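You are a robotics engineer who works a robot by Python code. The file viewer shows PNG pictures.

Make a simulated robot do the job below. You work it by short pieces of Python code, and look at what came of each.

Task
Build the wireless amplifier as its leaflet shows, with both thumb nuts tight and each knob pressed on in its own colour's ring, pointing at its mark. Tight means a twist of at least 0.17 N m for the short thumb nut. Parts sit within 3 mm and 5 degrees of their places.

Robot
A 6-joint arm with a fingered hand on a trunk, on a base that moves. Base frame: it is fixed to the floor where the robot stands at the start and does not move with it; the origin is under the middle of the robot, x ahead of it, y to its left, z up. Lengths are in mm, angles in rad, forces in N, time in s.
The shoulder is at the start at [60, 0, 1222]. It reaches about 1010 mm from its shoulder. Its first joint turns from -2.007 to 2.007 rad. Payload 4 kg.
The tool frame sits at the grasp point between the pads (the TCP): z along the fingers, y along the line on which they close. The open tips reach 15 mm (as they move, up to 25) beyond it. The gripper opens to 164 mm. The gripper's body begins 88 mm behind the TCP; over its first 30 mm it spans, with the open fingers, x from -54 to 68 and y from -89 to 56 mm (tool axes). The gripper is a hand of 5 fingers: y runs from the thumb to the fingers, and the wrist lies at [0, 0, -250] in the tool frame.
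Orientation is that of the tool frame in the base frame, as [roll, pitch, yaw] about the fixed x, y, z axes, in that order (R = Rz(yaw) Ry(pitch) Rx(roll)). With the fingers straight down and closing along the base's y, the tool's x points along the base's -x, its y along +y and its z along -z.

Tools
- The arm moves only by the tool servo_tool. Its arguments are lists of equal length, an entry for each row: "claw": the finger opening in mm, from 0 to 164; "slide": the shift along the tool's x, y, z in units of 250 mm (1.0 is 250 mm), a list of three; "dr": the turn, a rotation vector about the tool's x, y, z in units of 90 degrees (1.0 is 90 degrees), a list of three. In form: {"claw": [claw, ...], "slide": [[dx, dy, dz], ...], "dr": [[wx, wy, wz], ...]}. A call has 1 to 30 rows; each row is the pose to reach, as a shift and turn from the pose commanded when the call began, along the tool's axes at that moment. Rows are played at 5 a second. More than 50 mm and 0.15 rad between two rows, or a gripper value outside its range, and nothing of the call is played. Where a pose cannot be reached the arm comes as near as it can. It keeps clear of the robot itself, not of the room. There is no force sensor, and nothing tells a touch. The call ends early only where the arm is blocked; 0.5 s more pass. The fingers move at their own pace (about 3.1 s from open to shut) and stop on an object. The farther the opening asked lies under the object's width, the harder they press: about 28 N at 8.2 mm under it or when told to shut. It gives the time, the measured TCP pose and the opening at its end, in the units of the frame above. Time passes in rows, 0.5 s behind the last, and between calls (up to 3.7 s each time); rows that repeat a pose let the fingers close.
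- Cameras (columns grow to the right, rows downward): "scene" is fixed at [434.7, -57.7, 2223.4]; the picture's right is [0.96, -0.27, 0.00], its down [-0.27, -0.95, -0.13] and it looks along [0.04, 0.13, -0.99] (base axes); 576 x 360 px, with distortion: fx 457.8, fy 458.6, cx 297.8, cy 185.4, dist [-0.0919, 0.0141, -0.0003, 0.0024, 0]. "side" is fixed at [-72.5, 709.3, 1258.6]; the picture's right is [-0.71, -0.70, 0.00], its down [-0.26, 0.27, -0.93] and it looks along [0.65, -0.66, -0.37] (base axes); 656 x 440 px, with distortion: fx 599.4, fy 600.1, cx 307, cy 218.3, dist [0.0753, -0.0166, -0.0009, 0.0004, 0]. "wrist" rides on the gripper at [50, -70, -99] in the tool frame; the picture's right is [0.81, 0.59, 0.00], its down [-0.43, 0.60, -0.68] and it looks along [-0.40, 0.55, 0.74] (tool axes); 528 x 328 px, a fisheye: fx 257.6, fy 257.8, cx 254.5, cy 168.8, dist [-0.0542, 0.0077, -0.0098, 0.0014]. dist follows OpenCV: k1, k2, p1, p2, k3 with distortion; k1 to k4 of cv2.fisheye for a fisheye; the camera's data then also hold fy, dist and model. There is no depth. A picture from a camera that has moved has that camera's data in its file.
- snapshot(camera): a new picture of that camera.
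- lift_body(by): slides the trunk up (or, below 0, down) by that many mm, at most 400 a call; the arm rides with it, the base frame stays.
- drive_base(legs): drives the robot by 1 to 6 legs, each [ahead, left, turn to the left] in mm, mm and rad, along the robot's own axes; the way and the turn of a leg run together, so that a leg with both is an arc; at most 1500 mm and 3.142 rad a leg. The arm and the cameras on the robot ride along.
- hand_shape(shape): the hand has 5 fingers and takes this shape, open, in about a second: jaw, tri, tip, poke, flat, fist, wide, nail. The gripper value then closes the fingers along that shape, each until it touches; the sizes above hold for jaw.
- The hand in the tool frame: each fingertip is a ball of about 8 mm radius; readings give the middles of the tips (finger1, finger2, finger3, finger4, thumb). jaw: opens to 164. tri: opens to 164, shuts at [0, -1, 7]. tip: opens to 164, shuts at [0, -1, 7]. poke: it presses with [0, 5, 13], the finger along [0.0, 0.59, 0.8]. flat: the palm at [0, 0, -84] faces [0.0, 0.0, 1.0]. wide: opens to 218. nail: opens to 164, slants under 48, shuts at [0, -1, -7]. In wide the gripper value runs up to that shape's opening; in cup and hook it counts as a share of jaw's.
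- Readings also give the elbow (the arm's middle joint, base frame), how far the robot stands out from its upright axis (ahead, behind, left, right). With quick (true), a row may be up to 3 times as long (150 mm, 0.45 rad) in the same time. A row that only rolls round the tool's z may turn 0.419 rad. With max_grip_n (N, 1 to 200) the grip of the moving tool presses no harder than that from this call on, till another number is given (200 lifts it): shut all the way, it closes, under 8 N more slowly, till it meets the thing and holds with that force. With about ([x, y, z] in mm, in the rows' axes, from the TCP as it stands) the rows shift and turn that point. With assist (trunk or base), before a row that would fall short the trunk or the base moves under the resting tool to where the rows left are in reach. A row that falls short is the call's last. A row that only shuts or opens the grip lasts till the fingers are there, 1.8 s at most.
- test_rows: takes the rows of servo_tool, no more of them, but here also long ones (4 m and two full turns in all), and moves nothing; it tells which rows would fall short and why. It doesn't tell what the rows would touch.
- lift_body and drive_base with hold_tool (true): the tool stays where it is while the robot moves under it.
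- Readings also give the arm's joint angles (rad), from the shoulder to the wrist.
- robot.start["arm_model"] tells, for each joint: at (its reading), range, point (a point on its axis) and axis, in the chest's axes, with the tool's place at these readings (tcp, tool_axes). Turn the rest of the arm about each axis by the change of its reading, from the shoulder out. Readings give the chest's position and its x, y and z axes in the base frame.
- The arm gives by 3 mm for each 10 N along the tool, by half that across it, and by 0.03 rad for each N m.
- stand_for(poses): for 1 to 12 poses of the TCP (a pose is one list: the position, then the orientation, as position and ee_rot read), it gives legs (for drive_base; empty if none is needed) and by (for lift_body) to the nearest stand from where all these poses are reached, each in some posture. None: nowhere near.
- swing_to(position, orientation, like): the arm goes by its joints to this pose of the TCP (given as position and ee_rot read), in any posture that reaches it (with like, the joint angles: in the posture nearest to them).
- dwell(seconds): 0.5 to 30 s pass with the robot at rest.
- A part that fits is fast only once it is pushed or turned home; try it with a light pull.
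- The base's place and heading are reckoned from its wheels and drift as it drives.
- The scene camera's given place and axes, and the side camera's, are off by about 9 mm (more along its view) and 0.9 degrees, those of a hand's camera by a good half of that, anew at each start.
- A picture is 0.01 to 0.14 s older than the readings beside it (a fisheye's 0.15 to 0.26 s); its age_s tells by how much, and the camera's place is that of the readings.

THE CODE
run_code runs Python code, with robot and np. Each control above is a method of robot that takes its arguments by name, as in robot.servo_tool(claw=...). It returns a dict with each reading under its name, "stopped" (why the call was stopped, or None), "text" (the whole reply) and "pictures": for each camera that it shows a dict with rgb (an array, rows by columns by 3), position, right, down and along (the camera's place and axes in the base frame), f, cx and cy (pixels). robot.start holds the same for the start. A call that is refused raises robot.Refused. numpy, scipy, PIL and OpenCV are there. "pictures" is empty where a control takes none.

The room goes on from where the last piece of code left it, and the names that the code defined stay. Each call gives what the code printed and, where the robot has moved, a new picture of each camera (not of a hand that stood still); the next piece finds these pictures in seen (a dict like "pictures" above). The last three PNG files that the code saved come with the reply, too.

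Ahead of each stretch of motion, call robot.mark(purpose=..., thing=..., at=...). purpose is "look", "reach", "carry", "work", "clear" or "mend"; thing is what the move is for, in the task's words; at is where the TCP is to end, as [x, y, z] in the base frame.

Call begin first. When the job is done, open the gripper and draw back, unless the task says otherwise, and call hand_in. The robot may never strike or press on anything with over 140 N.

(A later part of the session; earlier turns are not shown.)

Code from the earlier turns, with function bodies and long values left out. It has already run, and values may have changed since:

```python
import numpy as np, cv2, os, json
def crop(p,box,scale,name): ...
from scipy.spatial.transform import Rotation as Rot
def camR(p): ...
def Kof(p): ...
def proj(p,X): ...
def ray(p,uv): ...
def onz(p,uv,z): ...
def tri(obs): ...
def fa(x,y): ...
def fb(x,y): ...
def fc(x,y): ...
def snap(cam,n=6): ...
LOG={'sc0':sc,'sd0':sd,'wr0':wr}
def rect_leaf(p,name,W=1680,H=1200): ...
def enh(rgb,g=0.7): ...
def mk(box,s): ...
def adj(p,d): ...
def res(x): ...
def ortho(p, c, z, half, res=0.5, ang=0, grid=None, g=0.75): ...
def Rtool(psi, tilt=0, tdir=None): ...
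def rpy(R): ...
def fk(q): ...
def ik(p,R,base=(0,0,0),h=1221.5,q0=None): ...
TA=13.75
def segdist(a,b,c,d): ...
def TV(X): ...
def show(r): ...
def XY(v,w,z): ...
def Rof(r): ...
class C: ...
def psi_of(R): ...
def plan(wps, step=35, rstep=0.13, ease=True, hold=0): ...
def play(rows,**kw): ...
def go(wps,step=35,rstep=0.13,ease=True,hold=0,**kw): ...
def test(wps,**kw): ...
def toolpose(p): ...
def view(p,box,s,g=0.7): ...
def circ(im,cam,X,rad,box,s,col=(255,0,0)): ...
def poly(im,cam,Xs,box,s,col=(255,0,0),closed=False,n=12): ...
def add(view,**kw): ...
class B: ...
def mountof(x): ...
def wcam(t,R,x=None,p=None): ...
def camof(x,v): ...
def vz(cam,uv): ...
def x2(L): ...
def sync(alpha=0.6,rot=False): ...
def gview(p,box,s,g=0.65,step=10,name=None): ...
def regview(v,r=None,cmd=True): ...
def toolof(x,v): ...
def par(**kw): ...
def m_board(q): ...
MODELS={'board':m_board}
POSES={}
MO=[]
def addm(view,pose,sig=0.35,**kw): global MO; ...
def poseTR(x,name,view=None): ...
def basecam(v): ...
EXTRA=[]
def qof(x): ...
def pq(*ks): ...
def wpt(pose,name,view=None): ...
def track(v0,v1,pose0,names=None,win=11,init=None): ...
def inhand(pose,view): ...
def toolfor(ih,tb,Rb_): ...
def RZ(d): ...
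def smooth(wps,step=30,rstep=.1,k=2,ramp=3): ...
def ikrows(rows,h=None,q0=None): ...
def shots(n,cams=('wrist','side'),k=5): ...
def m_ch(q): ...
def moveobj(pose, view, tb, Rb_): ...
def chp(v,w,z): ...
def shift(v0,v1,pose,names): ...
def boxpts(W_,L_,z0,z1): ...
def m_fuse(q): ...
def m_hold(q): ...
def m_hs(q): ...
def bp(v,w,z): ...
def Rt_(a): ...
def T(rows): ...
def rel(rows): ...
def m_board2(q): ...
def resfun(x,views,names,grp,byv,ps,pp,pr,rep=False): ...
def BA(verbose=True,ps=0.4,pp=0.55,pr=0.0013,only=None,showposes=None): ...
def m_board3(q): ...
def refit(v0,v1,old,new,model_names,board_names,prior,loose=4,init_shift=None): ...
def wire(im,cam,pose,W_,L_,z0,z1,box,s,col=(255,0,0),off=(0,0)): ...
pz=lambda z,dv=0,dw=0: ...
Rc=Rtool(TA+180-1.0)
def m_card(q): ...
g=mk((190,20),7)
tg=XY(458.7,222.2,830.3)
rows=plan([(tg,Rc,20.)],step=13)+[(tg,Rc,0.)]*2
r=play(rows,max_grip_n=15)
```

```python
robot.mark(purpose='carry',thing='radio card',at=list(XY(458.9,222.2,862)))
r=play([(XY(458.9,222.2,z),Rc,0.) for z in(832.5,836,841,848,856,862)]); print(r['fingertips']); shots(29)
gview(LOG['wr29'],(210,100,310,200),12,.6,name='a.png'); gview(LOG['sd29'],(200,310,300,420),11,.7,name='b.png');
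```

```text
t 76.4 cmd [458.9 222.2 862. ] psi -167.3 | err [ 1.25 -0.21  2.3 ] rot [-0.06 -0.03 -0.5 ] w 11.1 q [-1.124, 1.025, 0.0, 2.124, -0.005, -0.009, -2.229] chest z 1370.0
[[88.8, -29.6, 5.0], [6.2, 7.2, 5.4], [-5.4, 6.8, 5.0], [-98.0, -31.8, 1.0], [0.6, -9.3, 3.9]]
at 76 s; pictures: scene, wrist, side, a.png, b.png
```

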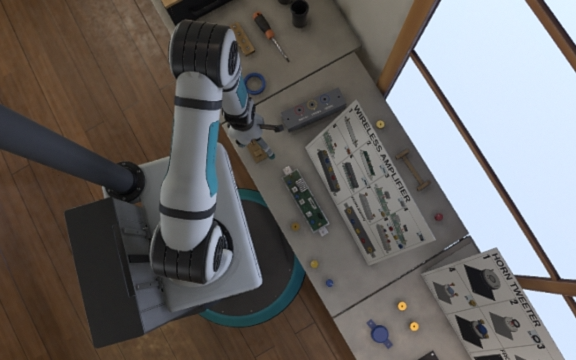

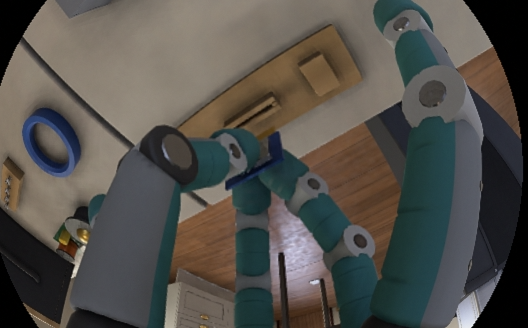

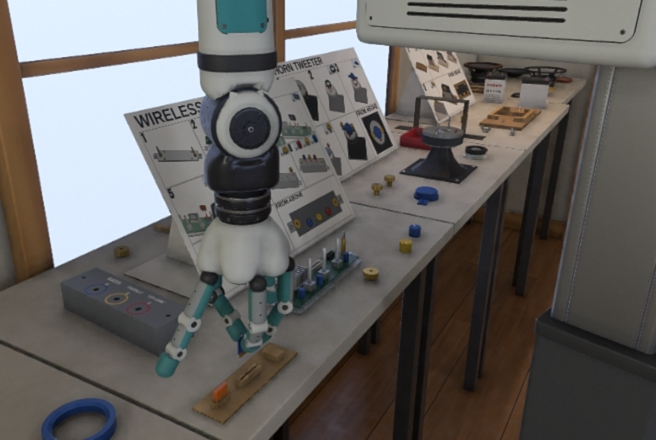

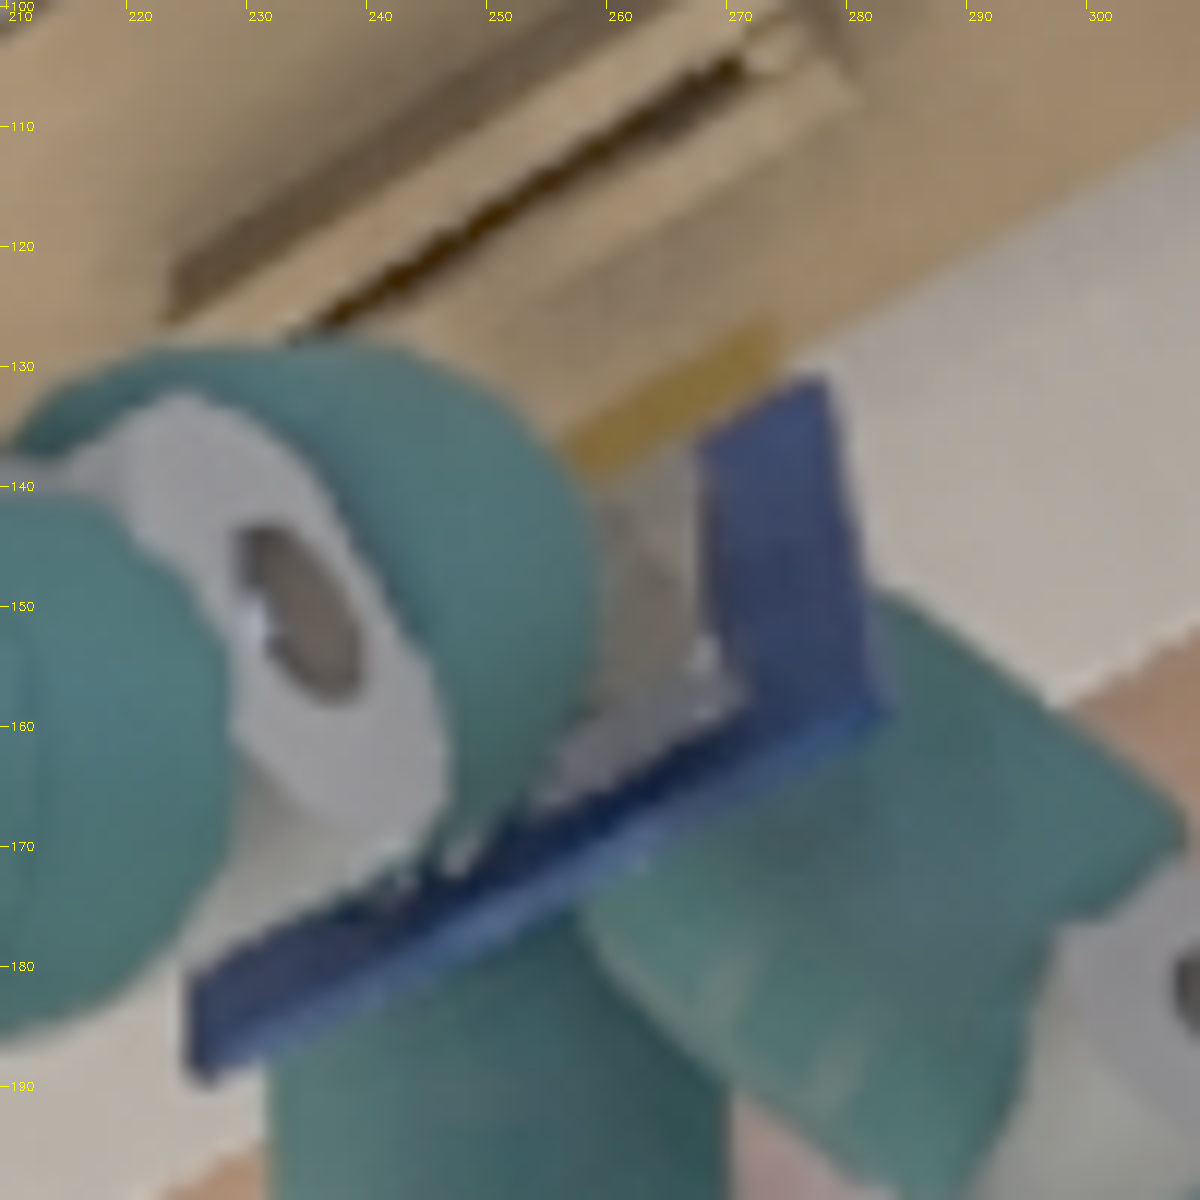

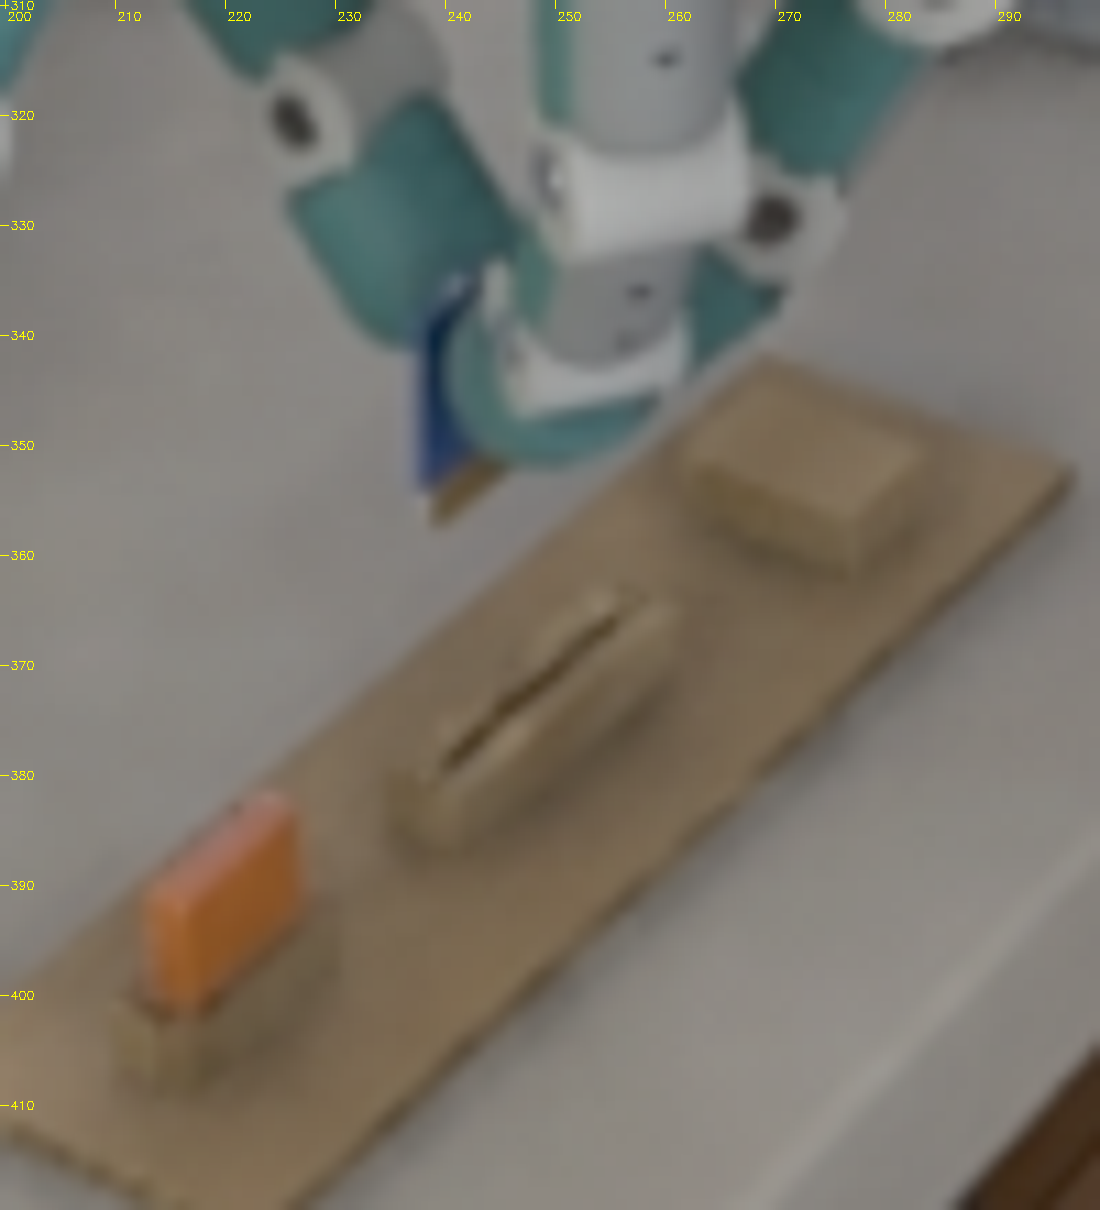

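```python
par(tbL=(15,2))
_mc=m_card
def m_card2(q):
    d=_mc(q)
    for n,b in(('L',1),('R',-1)):
        d['eB'+n]=(q['cdT']*.8,b*q['tbL'],-q['cdD']); d['eF'+n]=(-q['cdT']*.8,b*q['tbL'],-q['cdD']); d['e'+n]=(0,b*q['tbL'],-q['cdD'])
    return d
MODELS['card']=m_card2
POSES['cd1']=dict(model='card',prior=[458,222,865,0,0,0],sig=[10,10,10,8,8,8])
g=mk((210,100),12); addm('wr29','cd1',tFR=g(897,728),tBR=g(868,692),tFL=g(208,1090),tBL=g(185,1066),bBR=g(820,368),eBR=g(772,314),soR=g(706,650),siR=g(750,700),sbR=g(690,447))
g=mk((200,310),11); addm('sd29','cd1',sig=.4,bFL=g(423,496),eL=g(434,530),tBL=g(412,308))
BA(verbose=['wr29','sd29'],showposes=['cd1']); pq('cdD','tbL','cdH','cdL','cdT','kv','kw','kh','kL','kW')
ih=inhand('cd1','wr29'); print(ih[0],Rot.from_matrix(ih[1]).as_euler('xyz',degrees=True))
q=B.q; Rseat=RZ(TA+B.x['@bs'][5]+180)
tp,Rp=toolfor(ih,bp(q['kv'],q['kw'],q['kh']+q['cdD']+22),Rseat); print(TV(tp),psi_of(Rp),TV(Rp[:,2]))
```

```text
wr29 cd1 rms 0.17 {} d [0.2  0.03 0.24] [ 0.01 -0.   -0.  ]
sd29 cd1 rms 0.35 {} d [  3.69  -2.91 -13.66] [-0.35  0.26 -0.36]
mount [-0.7   2.01 10.56] [-0.15  0.41  0.15] +- [0.26 0.27 1.04] [0.07 0.06 0.08]
cd1 [459.6  222.33 864.11  -0.32  -1.33  -0.99] +- [0.49 0.47 1.13 0.48 0.65 0.49]
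{'cdD': (27.25, 0.48), 'tbL': (14.89, 0.27), 'cdH': (21.09, 0.33), 'cdL': (16.99, 0.11), 'cdT': (0.89, 0.07), 'kv': (13.96, 0.12), 'kw': (-20.11, 0.08), 'kh': (7.59, 0.15), 'kL': (19.13, 0.06), 'kW': (4.9, 0.04)}
[-0.54  0.14 -0.6 ] [179.67   1.33 -90.41]
[[524.37 -53.73 865.65]] 13.21425482870498 [[ 0.02 -0.01 -1.  ]]
at 76 s; pictures: none, as the robot has not moved
```

```python
ps0=TA+179; ps1=psi_of(Rp); Rr=lambda a:Rtool(ps0+a*(ps1-ps0))
tpv=bp(q['kv'],q['kw'],q['kh']+q['cdD']+22)-Rr(1)@ih[0]
wps=[(XY(460,212,880),Rr(.06),None),(XY(470,140,889),Rr(.35),None),(XY(490,50,892),Rr(.68),None),(XY(520,-45,892),Rr(.98),None),(tpv+[0,0,14],Rr(1),None),(tpv,Rr(1),None)]
rows=smooth(wps,step=24,rstep=.145,k=1,ramp=2); t=T(rows); print(len(rows),t)
if t.startswith('every'):
    robot.mark(purpose='carry',thing='radio card',at=list(tpv))
    r=play(rows); print(r['fingertips']); shots(30)
    gview(LOG['wr30'],(205,85,325,205),11,.7,name='a.png'); gview(LOG['sd30'],(285,215,355,290),16,.7,name='b.png'); gview(LOG['wr30'],(265,0,425,140),8,.8,name='c.png');
```

```text
25 every row is in reach
t 81.7 cmd [524.35 -53.73 865.66] psi 13.2 | err [ 1.07 -2.37  0.24] rot [ 0.12  0.09 -0.02] w 11.1 q [-0.246, 1.018, 0.0, 2.29, -0.014, -0.166, 0.028] chest z 1369.7
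[[88.8, -29.6, 5.0], [6.2, 7.2, 5.4], [-5.4, 6.8, 5.0], [-98.0, -31.8, 1.0], [0.6, -9.3, 3.9]]
at 82 s; pictures: scene, wrist, side, a.png, b.png, c.png
```

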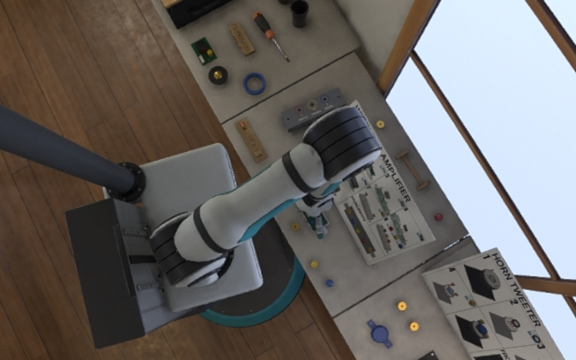

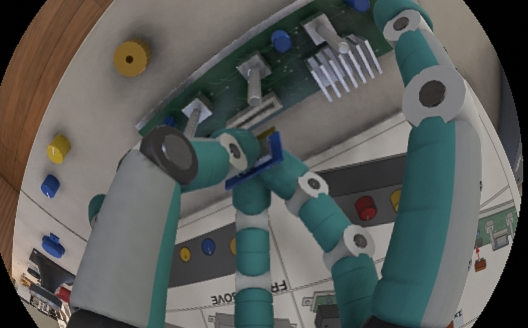

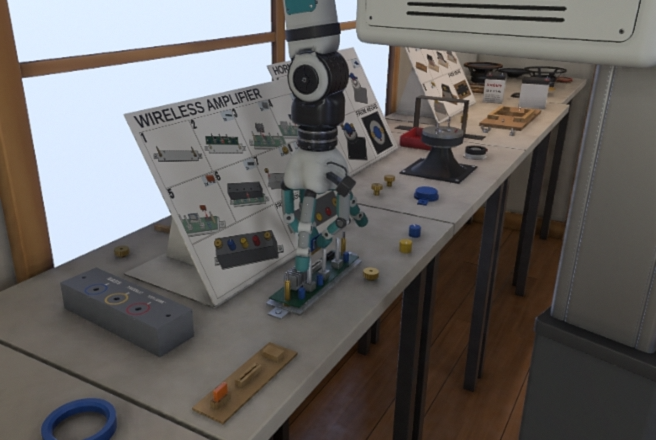

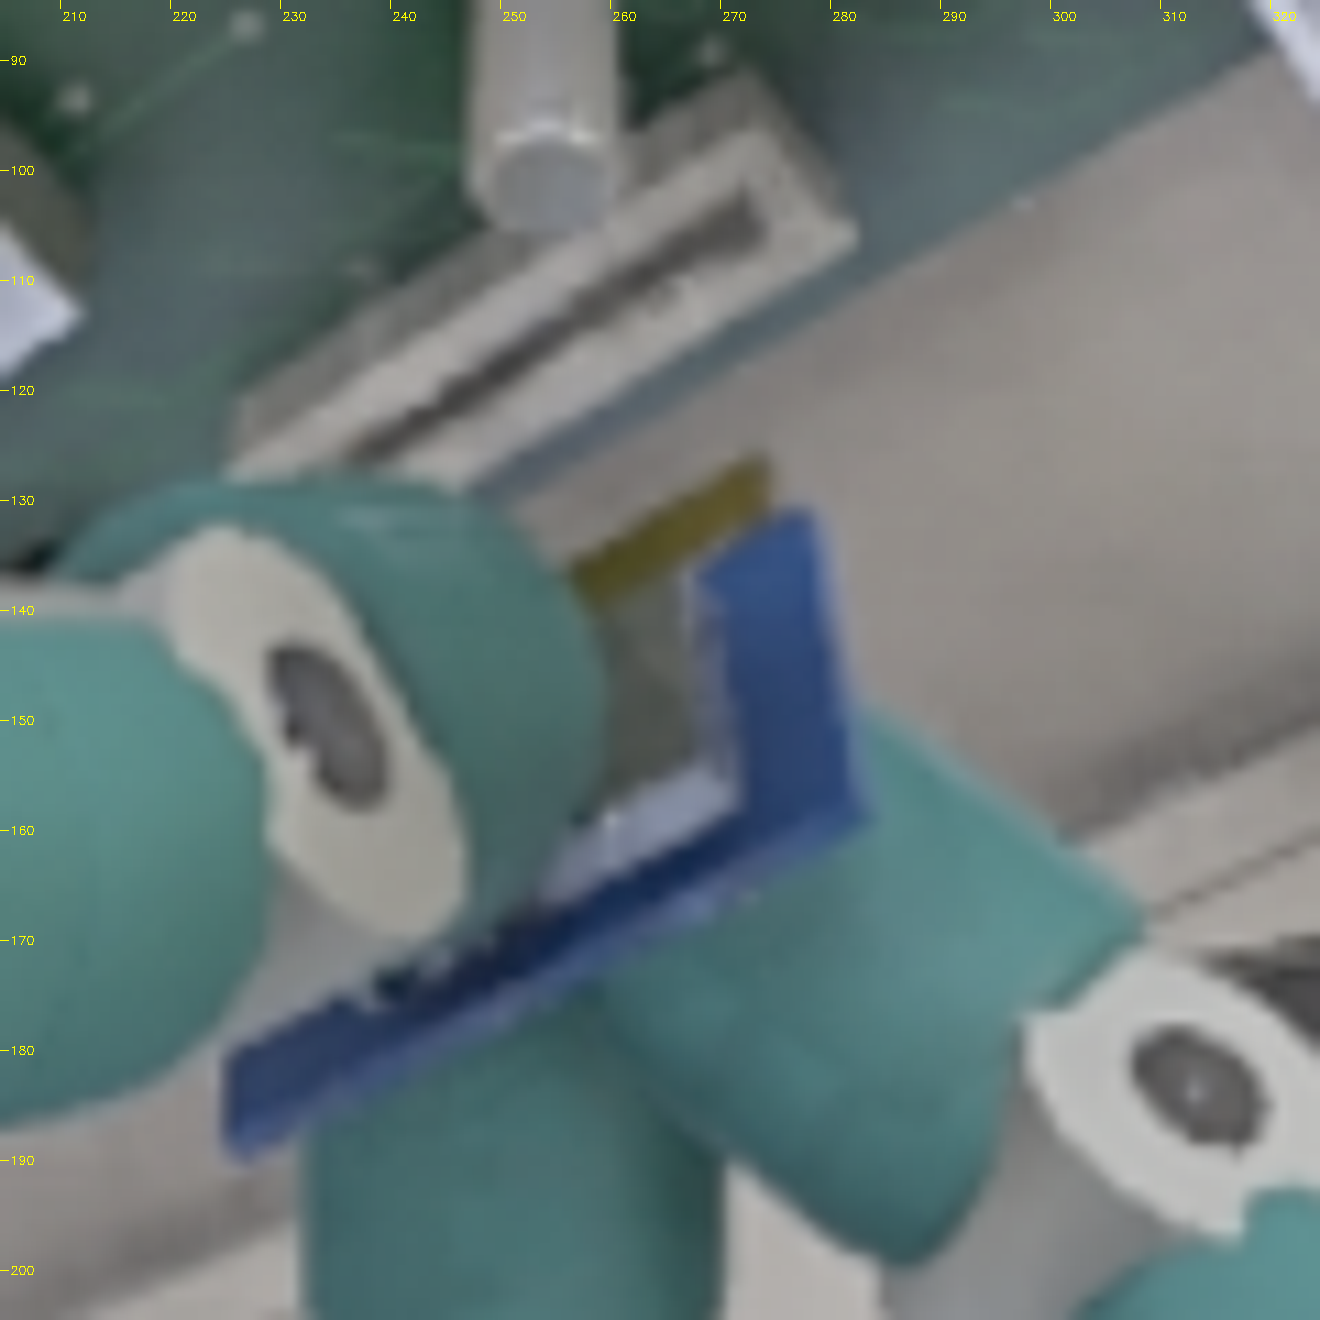

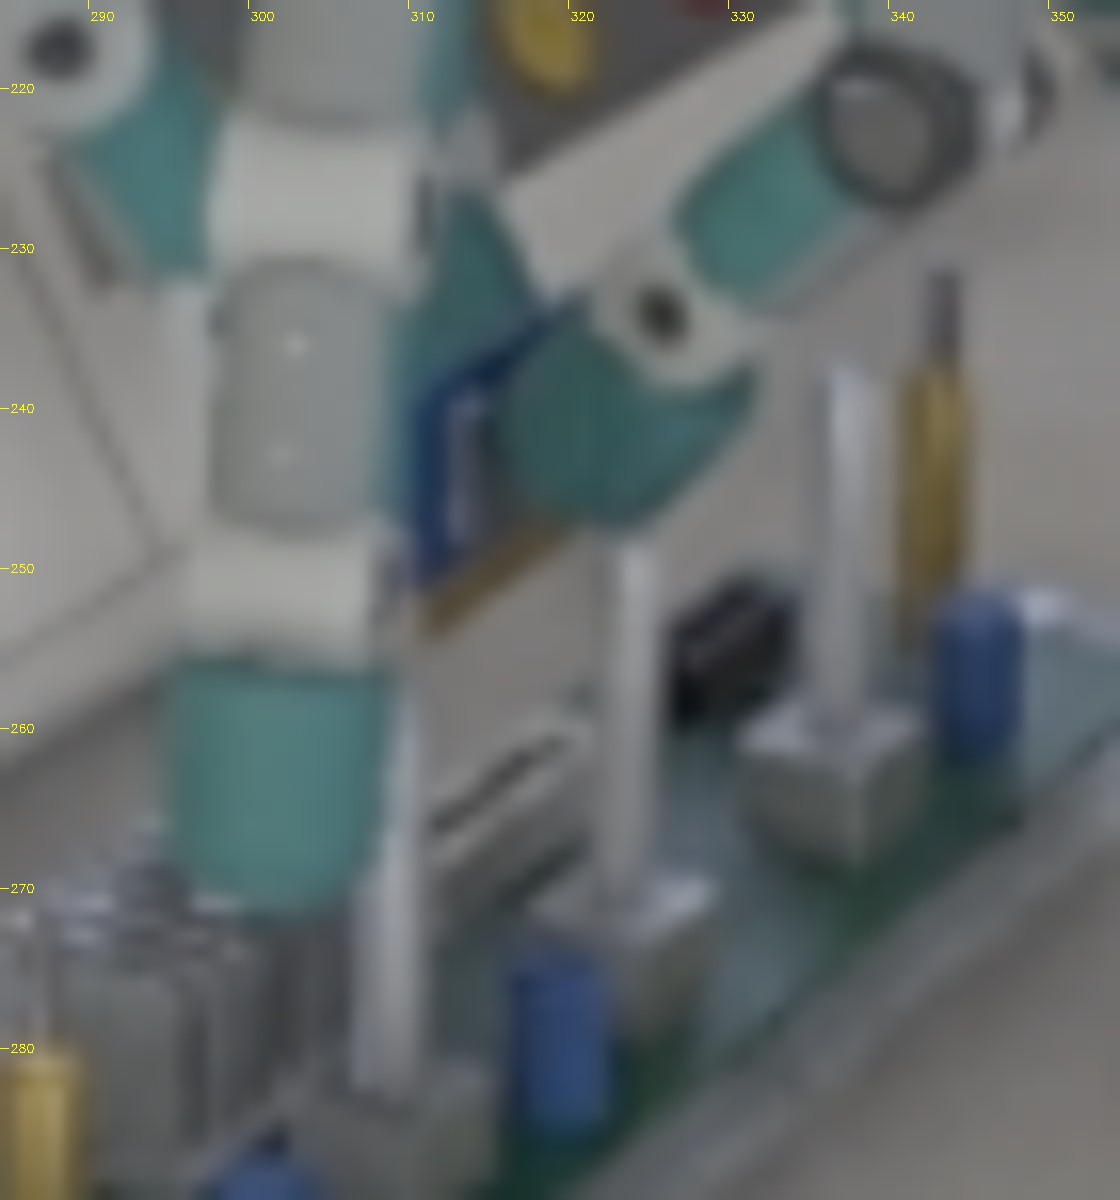

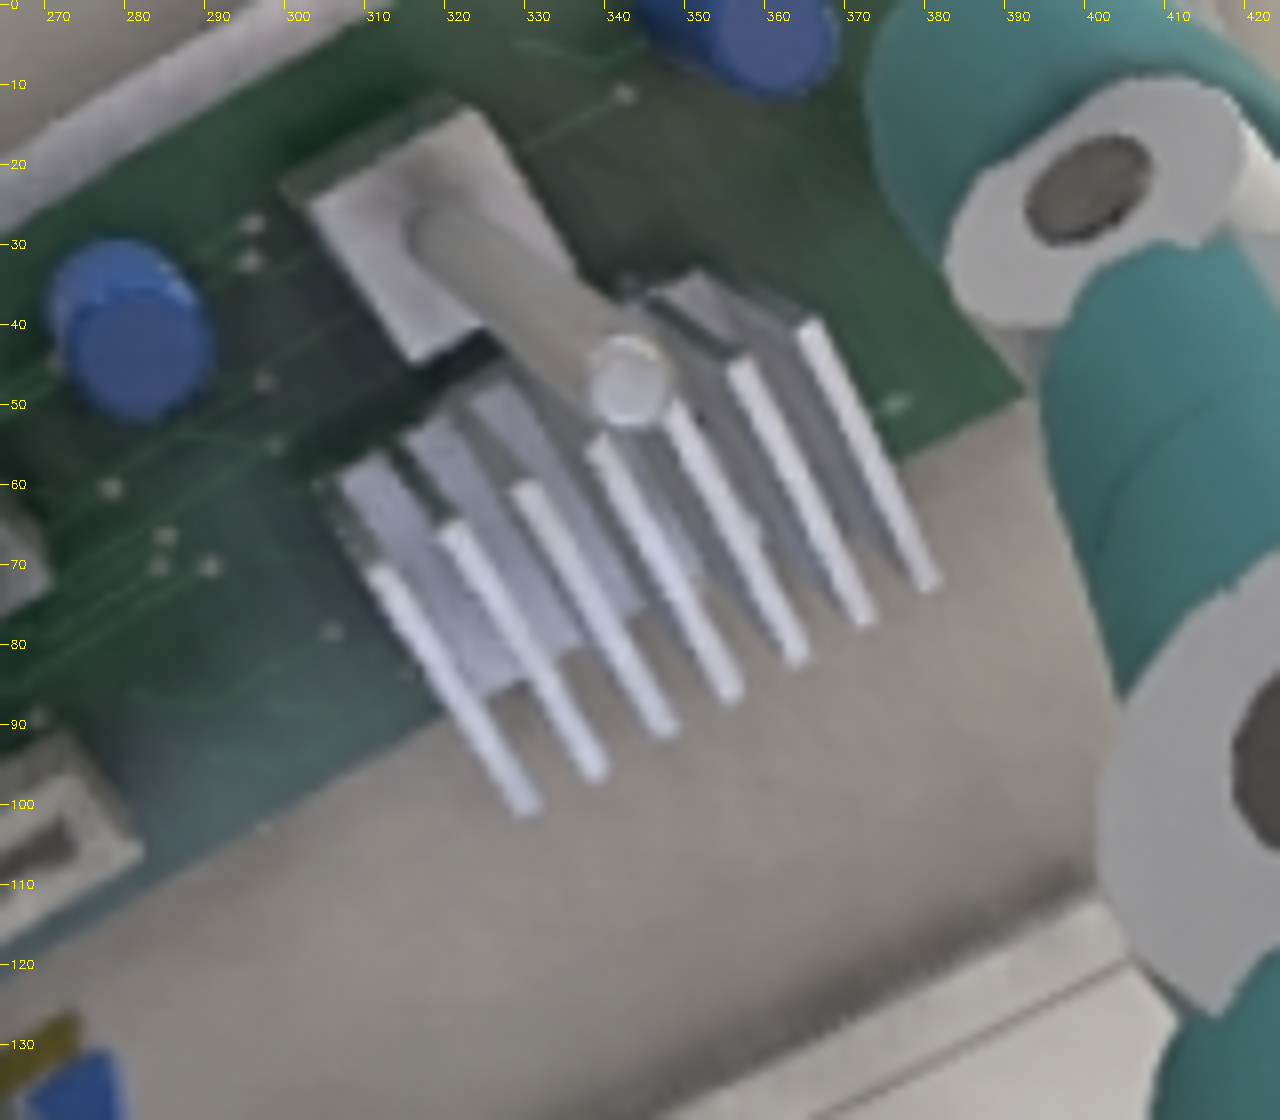

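```python
def link(p1,v1,p2,v2,st=.15,sr=.3):
    def f(x,cs,q):
        out=[]
        for p,v in((p1,v1),(p2,v2)):
            t,R=toolof(x,v); tb,Rb_=poseTR(x,p,v); out.append((R.T@(tb-t),R.T@Rb_))
        return np.r_[(out[0][0]-out[1][0])/st,Rot.from_matrix(out[0][1].T@out[1][1]).as_rotvec()*57.3/sr]
    EXTRA.append(f)
# drop the heat sink epochs that are no longer needed
for pn in('hs1','hs4','hs5','hs6','hs7','hs9'): POSES.pop(pn)
MO[:]=[m for m in MO if m[1] in POSES and m[0] not in('wr19','wr20','wr22','wr25')]
POSES['bs2']=dict(model='board',prior=[510.5,-34.3,809.3,0,0,0],sig=[2,2,3,.1,.1,1])
EXTRA.append(lambda x,cs,q:[(x['@bs2'][2]-x['@bs'][2])/.1])
POSES['cd2']=dict(model='card',prior=[524,-54,866,0,0,180],sig=[10,10,10,8,8,8]); link('cd1','wr29','cd2','wr30')
g=mk((205,85),11); addm('wr30','cd2',tFR=g(874,826),tFL=g(244,1166),tBL=g(224,1143),bBR=g(808,505),eBR=g(765,450),soR=g(704,764),siR=g(740,806),sbR=g(686,572))
addm('wr30','bs2',kBL=g(860,240),kFL=g(768,126),k0FL=g(748,68),k0FR=g(236,402),sh2=g(552,186),p3BL=g(86,315)); addm('wr30','bs2',sig=.25,vk=g(245,24),vl=g(76,99))
g=mk((265,0),8); addm('wr30','bs2',sig=.25,vc=g(331,632),vd=g(210,567),ve=g(158,567),vf=g(165,536),vg=g(111,488),vh=g(274,446),vi=g(264,382))
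addm('wr30','bs2',c2=g(141,356),p1FL=g(470,104),p1FR=g(305,206),p1BR=g(415,366),sh1=g(630,385))
g=mk((285,215),16); addm('sd30','cd2',sig=.4,eR=g(428,642),bBR=g(418,592),tBR=g(416,402))
addm('sd30','bs2',sig=.5,sh2=g(634,548),sh3=g(846,370),c3=g(980,612))
BA(verbose=['wr30','sd30'],showposes=['bs','bs2','cd2']); pq('cdD','tbL','cdH','kv','kw','kh','kL','kW')
q=B.q; print(TV(wpt('cd2',(0,0,-q['cdD']))),TV(wpt('bs2',(q['kv'],q['kw'],q['kh'])))); print(TV(toolof(B.x,'wr30')[0]))
```

```text
wr30 cd2 rms 0.16 {} d [-0.43  0.43  2.02] [0.03 0.01 0.01]
wr30 bs2 rms 0.28 {'kFL': [-0.8, -0.4], 'p1FL': [0.8, 0.0]} d [-0.43  0.43  2.02] [0.03 0.01 0.01]
sd30 cd2 rms 0.56 {'tBR': [0.1, -1.1]} d [  2.4   -2.82 -13.98] [-0.36  0.21 -0.31]
sd30 bs2 rms 0.36 {} d [  2.4   -2.82 -13.98] [-0.36  0.21 -0.31]
mount [-0.62  1.95 10.33] [-0.14  0.4   0.12] +- [0.26 0.28 1.01] [0.06 0.06 0.09]
bs [510.6  -34.25 809.02  -0.06   0.03  -0.06] +- [0.23 0.21 1.01 0.07 0.08 0.11]
bs2 [509.92 -33.98 808.94  -0.06   0.01   0.02] +- [0.38 0.48 1.01 0.09 0.09 0.16]
cd2 [525.14 -55.15 867.65  -0.15  -1.24 179.73] +- [0.46 0.56 1.09 0.42 0.58 0.42]
{'cdD': (27.72, 0.4), 'tbL': (15.11, 0.21), 'cdH': (21.34, 0.29), 'kv': (14.04, 0.12), 'kw': (-20.16, 0.09), 'kh': (7.84, 0.15), 'kL': (19.18, 0.06), 'kW': (4.78, 0.05)}
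[[524.54 -55.07 839.94]] [[523.97 -54.13 816.81]]
[[524.42 -54.28 867.69]]
at 82 s; pictures: none, as the robot has not moved
```

```python
def bp(v,w,z): return wpt('bs2',(v,w,z))
Rseat=RZ(TA+B.x['@bs2'][5]+180)
p1,R1=moveobj('cd2','wr30',bp(q['kv'],q['kw'],q['kh']+q['cdD']+2),Rseat)
robot.mark(purpose='carry',thing='radio card',at=list(p1))
r=play([(p1+[0,0,d],R1,0.) for d in(18,12,6,2,0)]); print(r['fingertips']); shots(31)
gview(LOG['wr31'],(205,85,325,205),11,.7,name='a.png'); gview(LOG['sd31'],(285,215,355,290),16,.7,name='b.png'); gview(LOG['wr31'],(265,0,425,140),8,.8,name='c.png');
```

```text
t 83.2 cmd [523.23 -52.69 844.52] psi 13.5 | err [ 0.19  0.17 -0.52] rot [ 0.14  0.12 -0.21] w 10.2 q [-0.255, 1.086, 0.0, 2.258, 0.0, -0.223, 0.021] chest z 1369.7
[[88.8, -29.6, 5.0], [5.8, 5.8, 5.1], [-5.1, 6.7, 4.5], [-98.0, -31.8, 1.0], [0.5, -9.6, 3.8]]
at 83 s; pictures: scene, wrist, side, a.png, b.png, c.png
```

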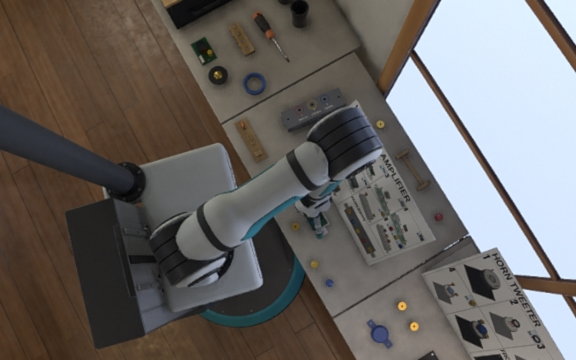

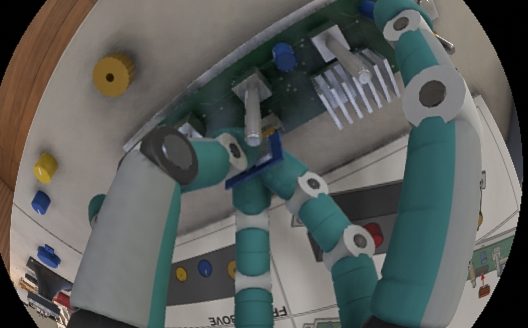

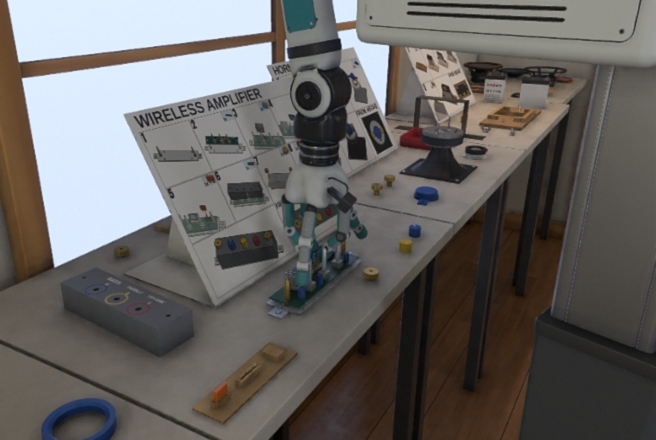

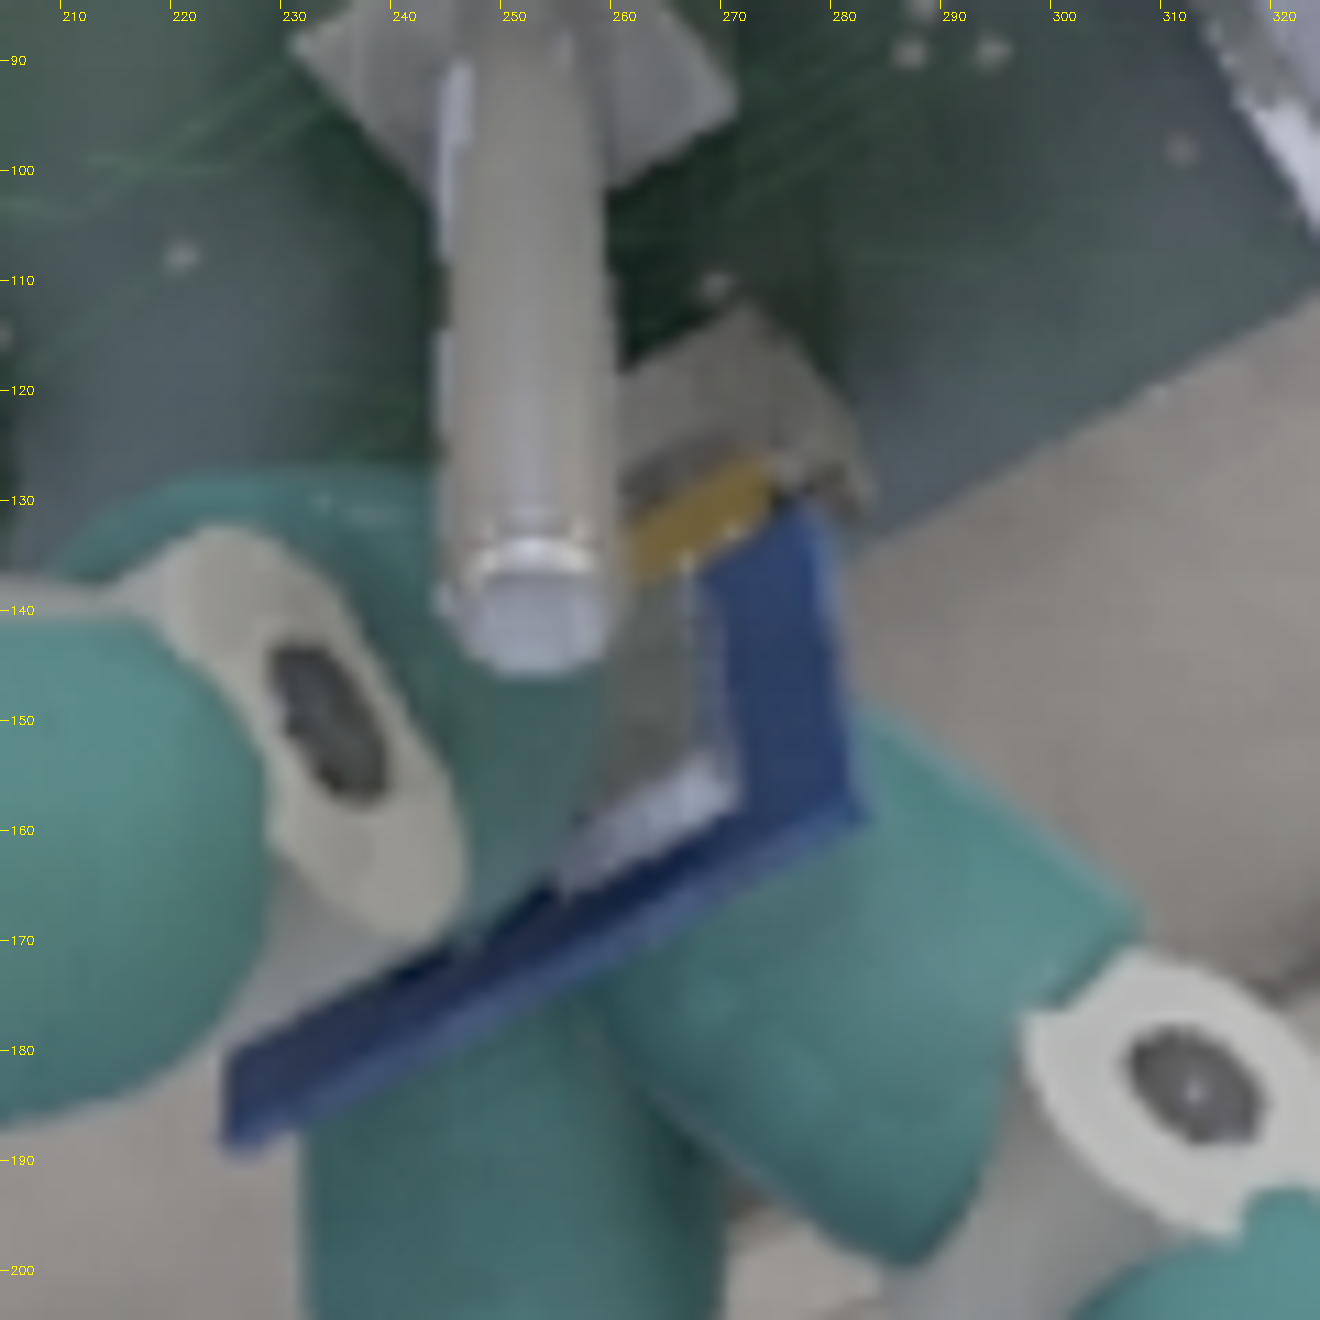

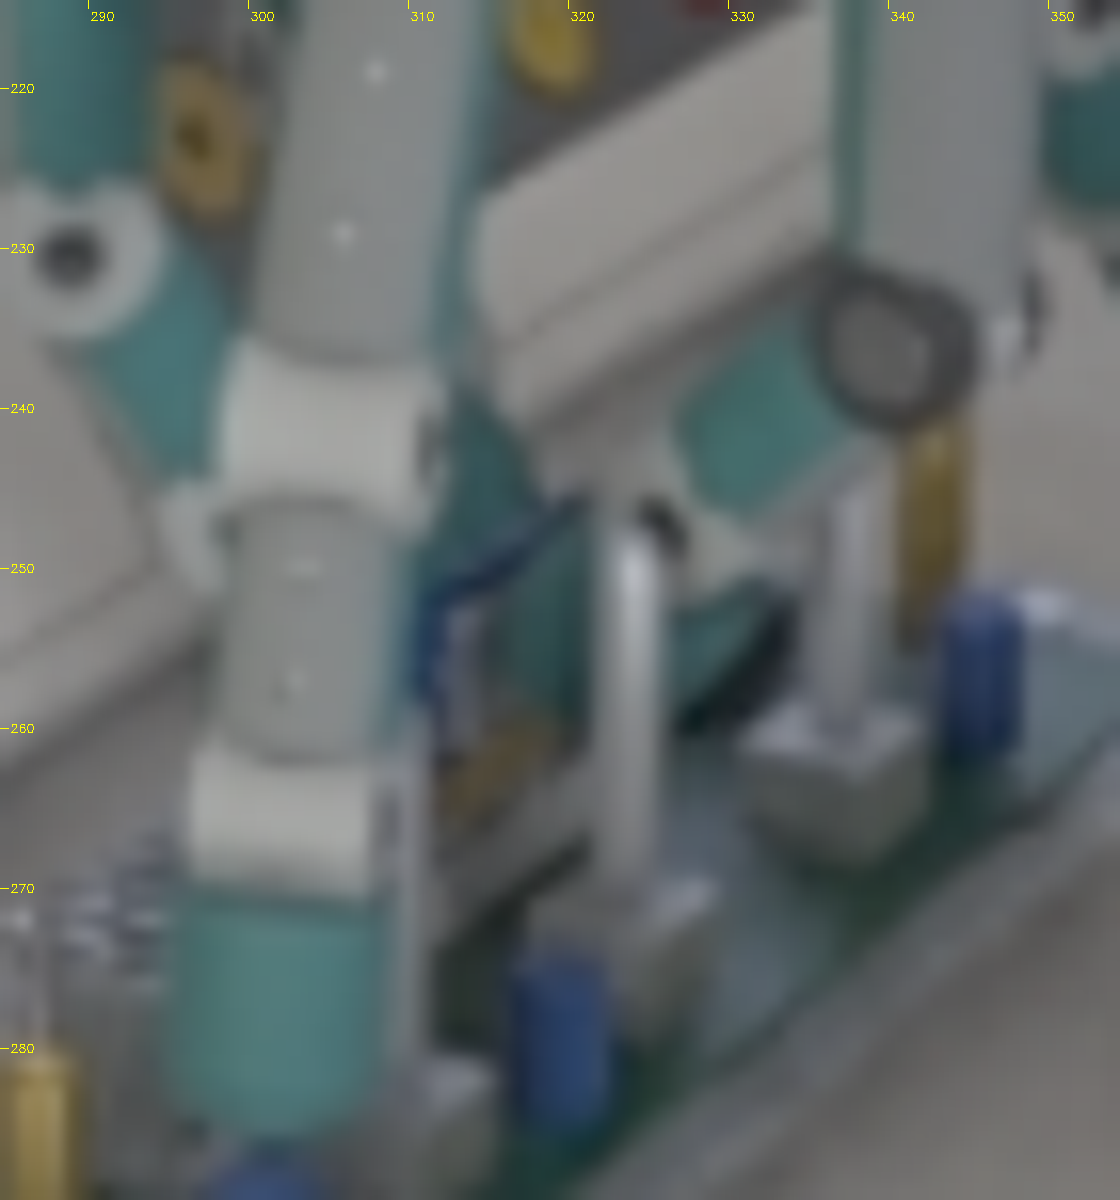

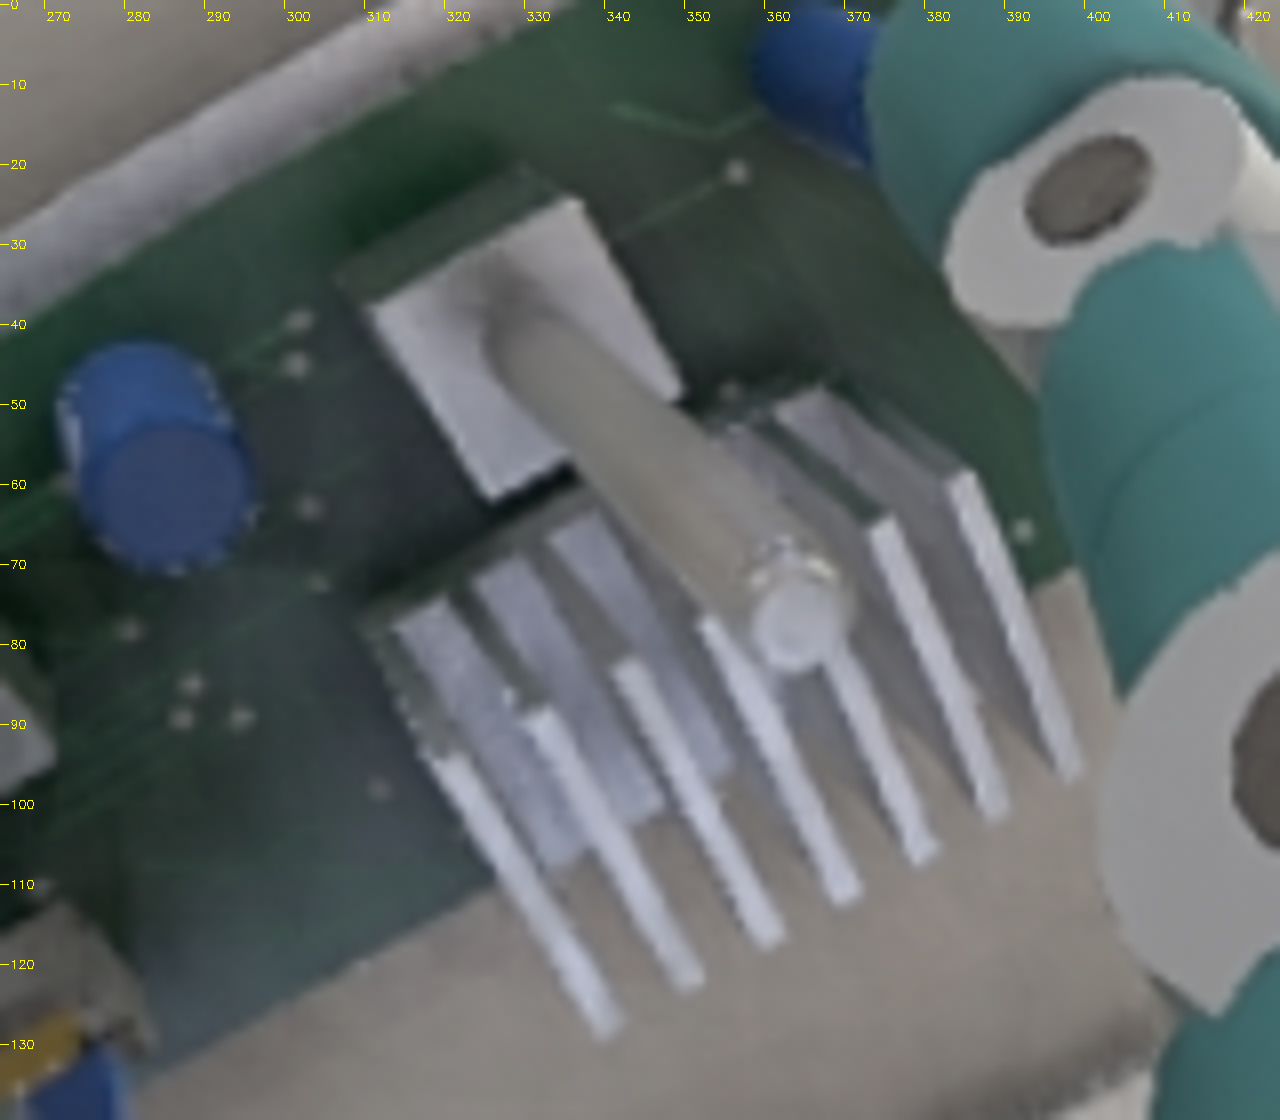

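```python
POSES['cd3']=dict(model='card',prior=[524,-54,846,0,0,180],sig=[10,10,10,8,8,8]); link('cd2','wr30','cd3','wr31')
addm('wr31','cd3',**track('wr30','wr31','cd2',['tFR','tFL','tBL','soR','siR']))
g=mk((205,85),11); addm('wr31','cd3',bBR=g(806,503),eBR=g(764,450))
addm('wr31','bs2',k0FL=g(745,302),p2FR=g(286,42),p2BL=g(742,108),sh2=g(532,622)); addm('wr31','bs2',sig=.25,vk=g(180,257),vc=g(1181,151),vd=g(991,51),ve=g(910,54))
g=mk((265,0),8); addm('wr31','bs2',sig=.25,vf=g(191,685),vg=g(130,630),vh=g(318,584),vi=g(309,508))
addm('wr31','bs2',c2=g(166,497),p1FL=g(577,194),p1FR=g(366,311),p1BR=g(493,503),p1BL=g(688,392),sh1=g(797,624))
BA(verbose=['wr31'],showposes=['bs2','cd3'])
q=B.q; print(TV(wpt('cd3',(0,0,-q['cdD']))),TV(wpt('bs2',(q['kv'],q['kw'],q['kh'])))); print(TV(toolof(B.x,'wr31')[0]))
```

```text
wr31 cd3 rms 0.16 {} d [-0.11  0.26 -0.79] [-0.04 -0.02  0.05]
wr31 bs2 rms 0.30 {'k0FL': [1.0, -0.5], 'p2FR': [0.2, 0.9]} d [-0.11  0.26 -0.79] [-0.04 -0.02  0.05]
mount [-0.52  1.93 10.47] [-0.16  0.37  0.11] +- [0.26 0.27 1.  ] [0.06 0.06 0.09]
bs2 [510.01 -34.15 809.06  -0.02   0.03  -0.1 ] +- [0.33 0.38 1.   0.08 0.08 0.13]
cd3 [523.81 -53.12 843.56   0.25   0.16 179.89] +- [0.43 0.46 1.09 0.41 0.58 0.41]
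[[523.89 -53.24 815.79]] [[524.05 -54.37 816.88]]
[[523.18 -52.33 843.6 ]]
at 83 s; pictures: none, as the robot has not moved
```

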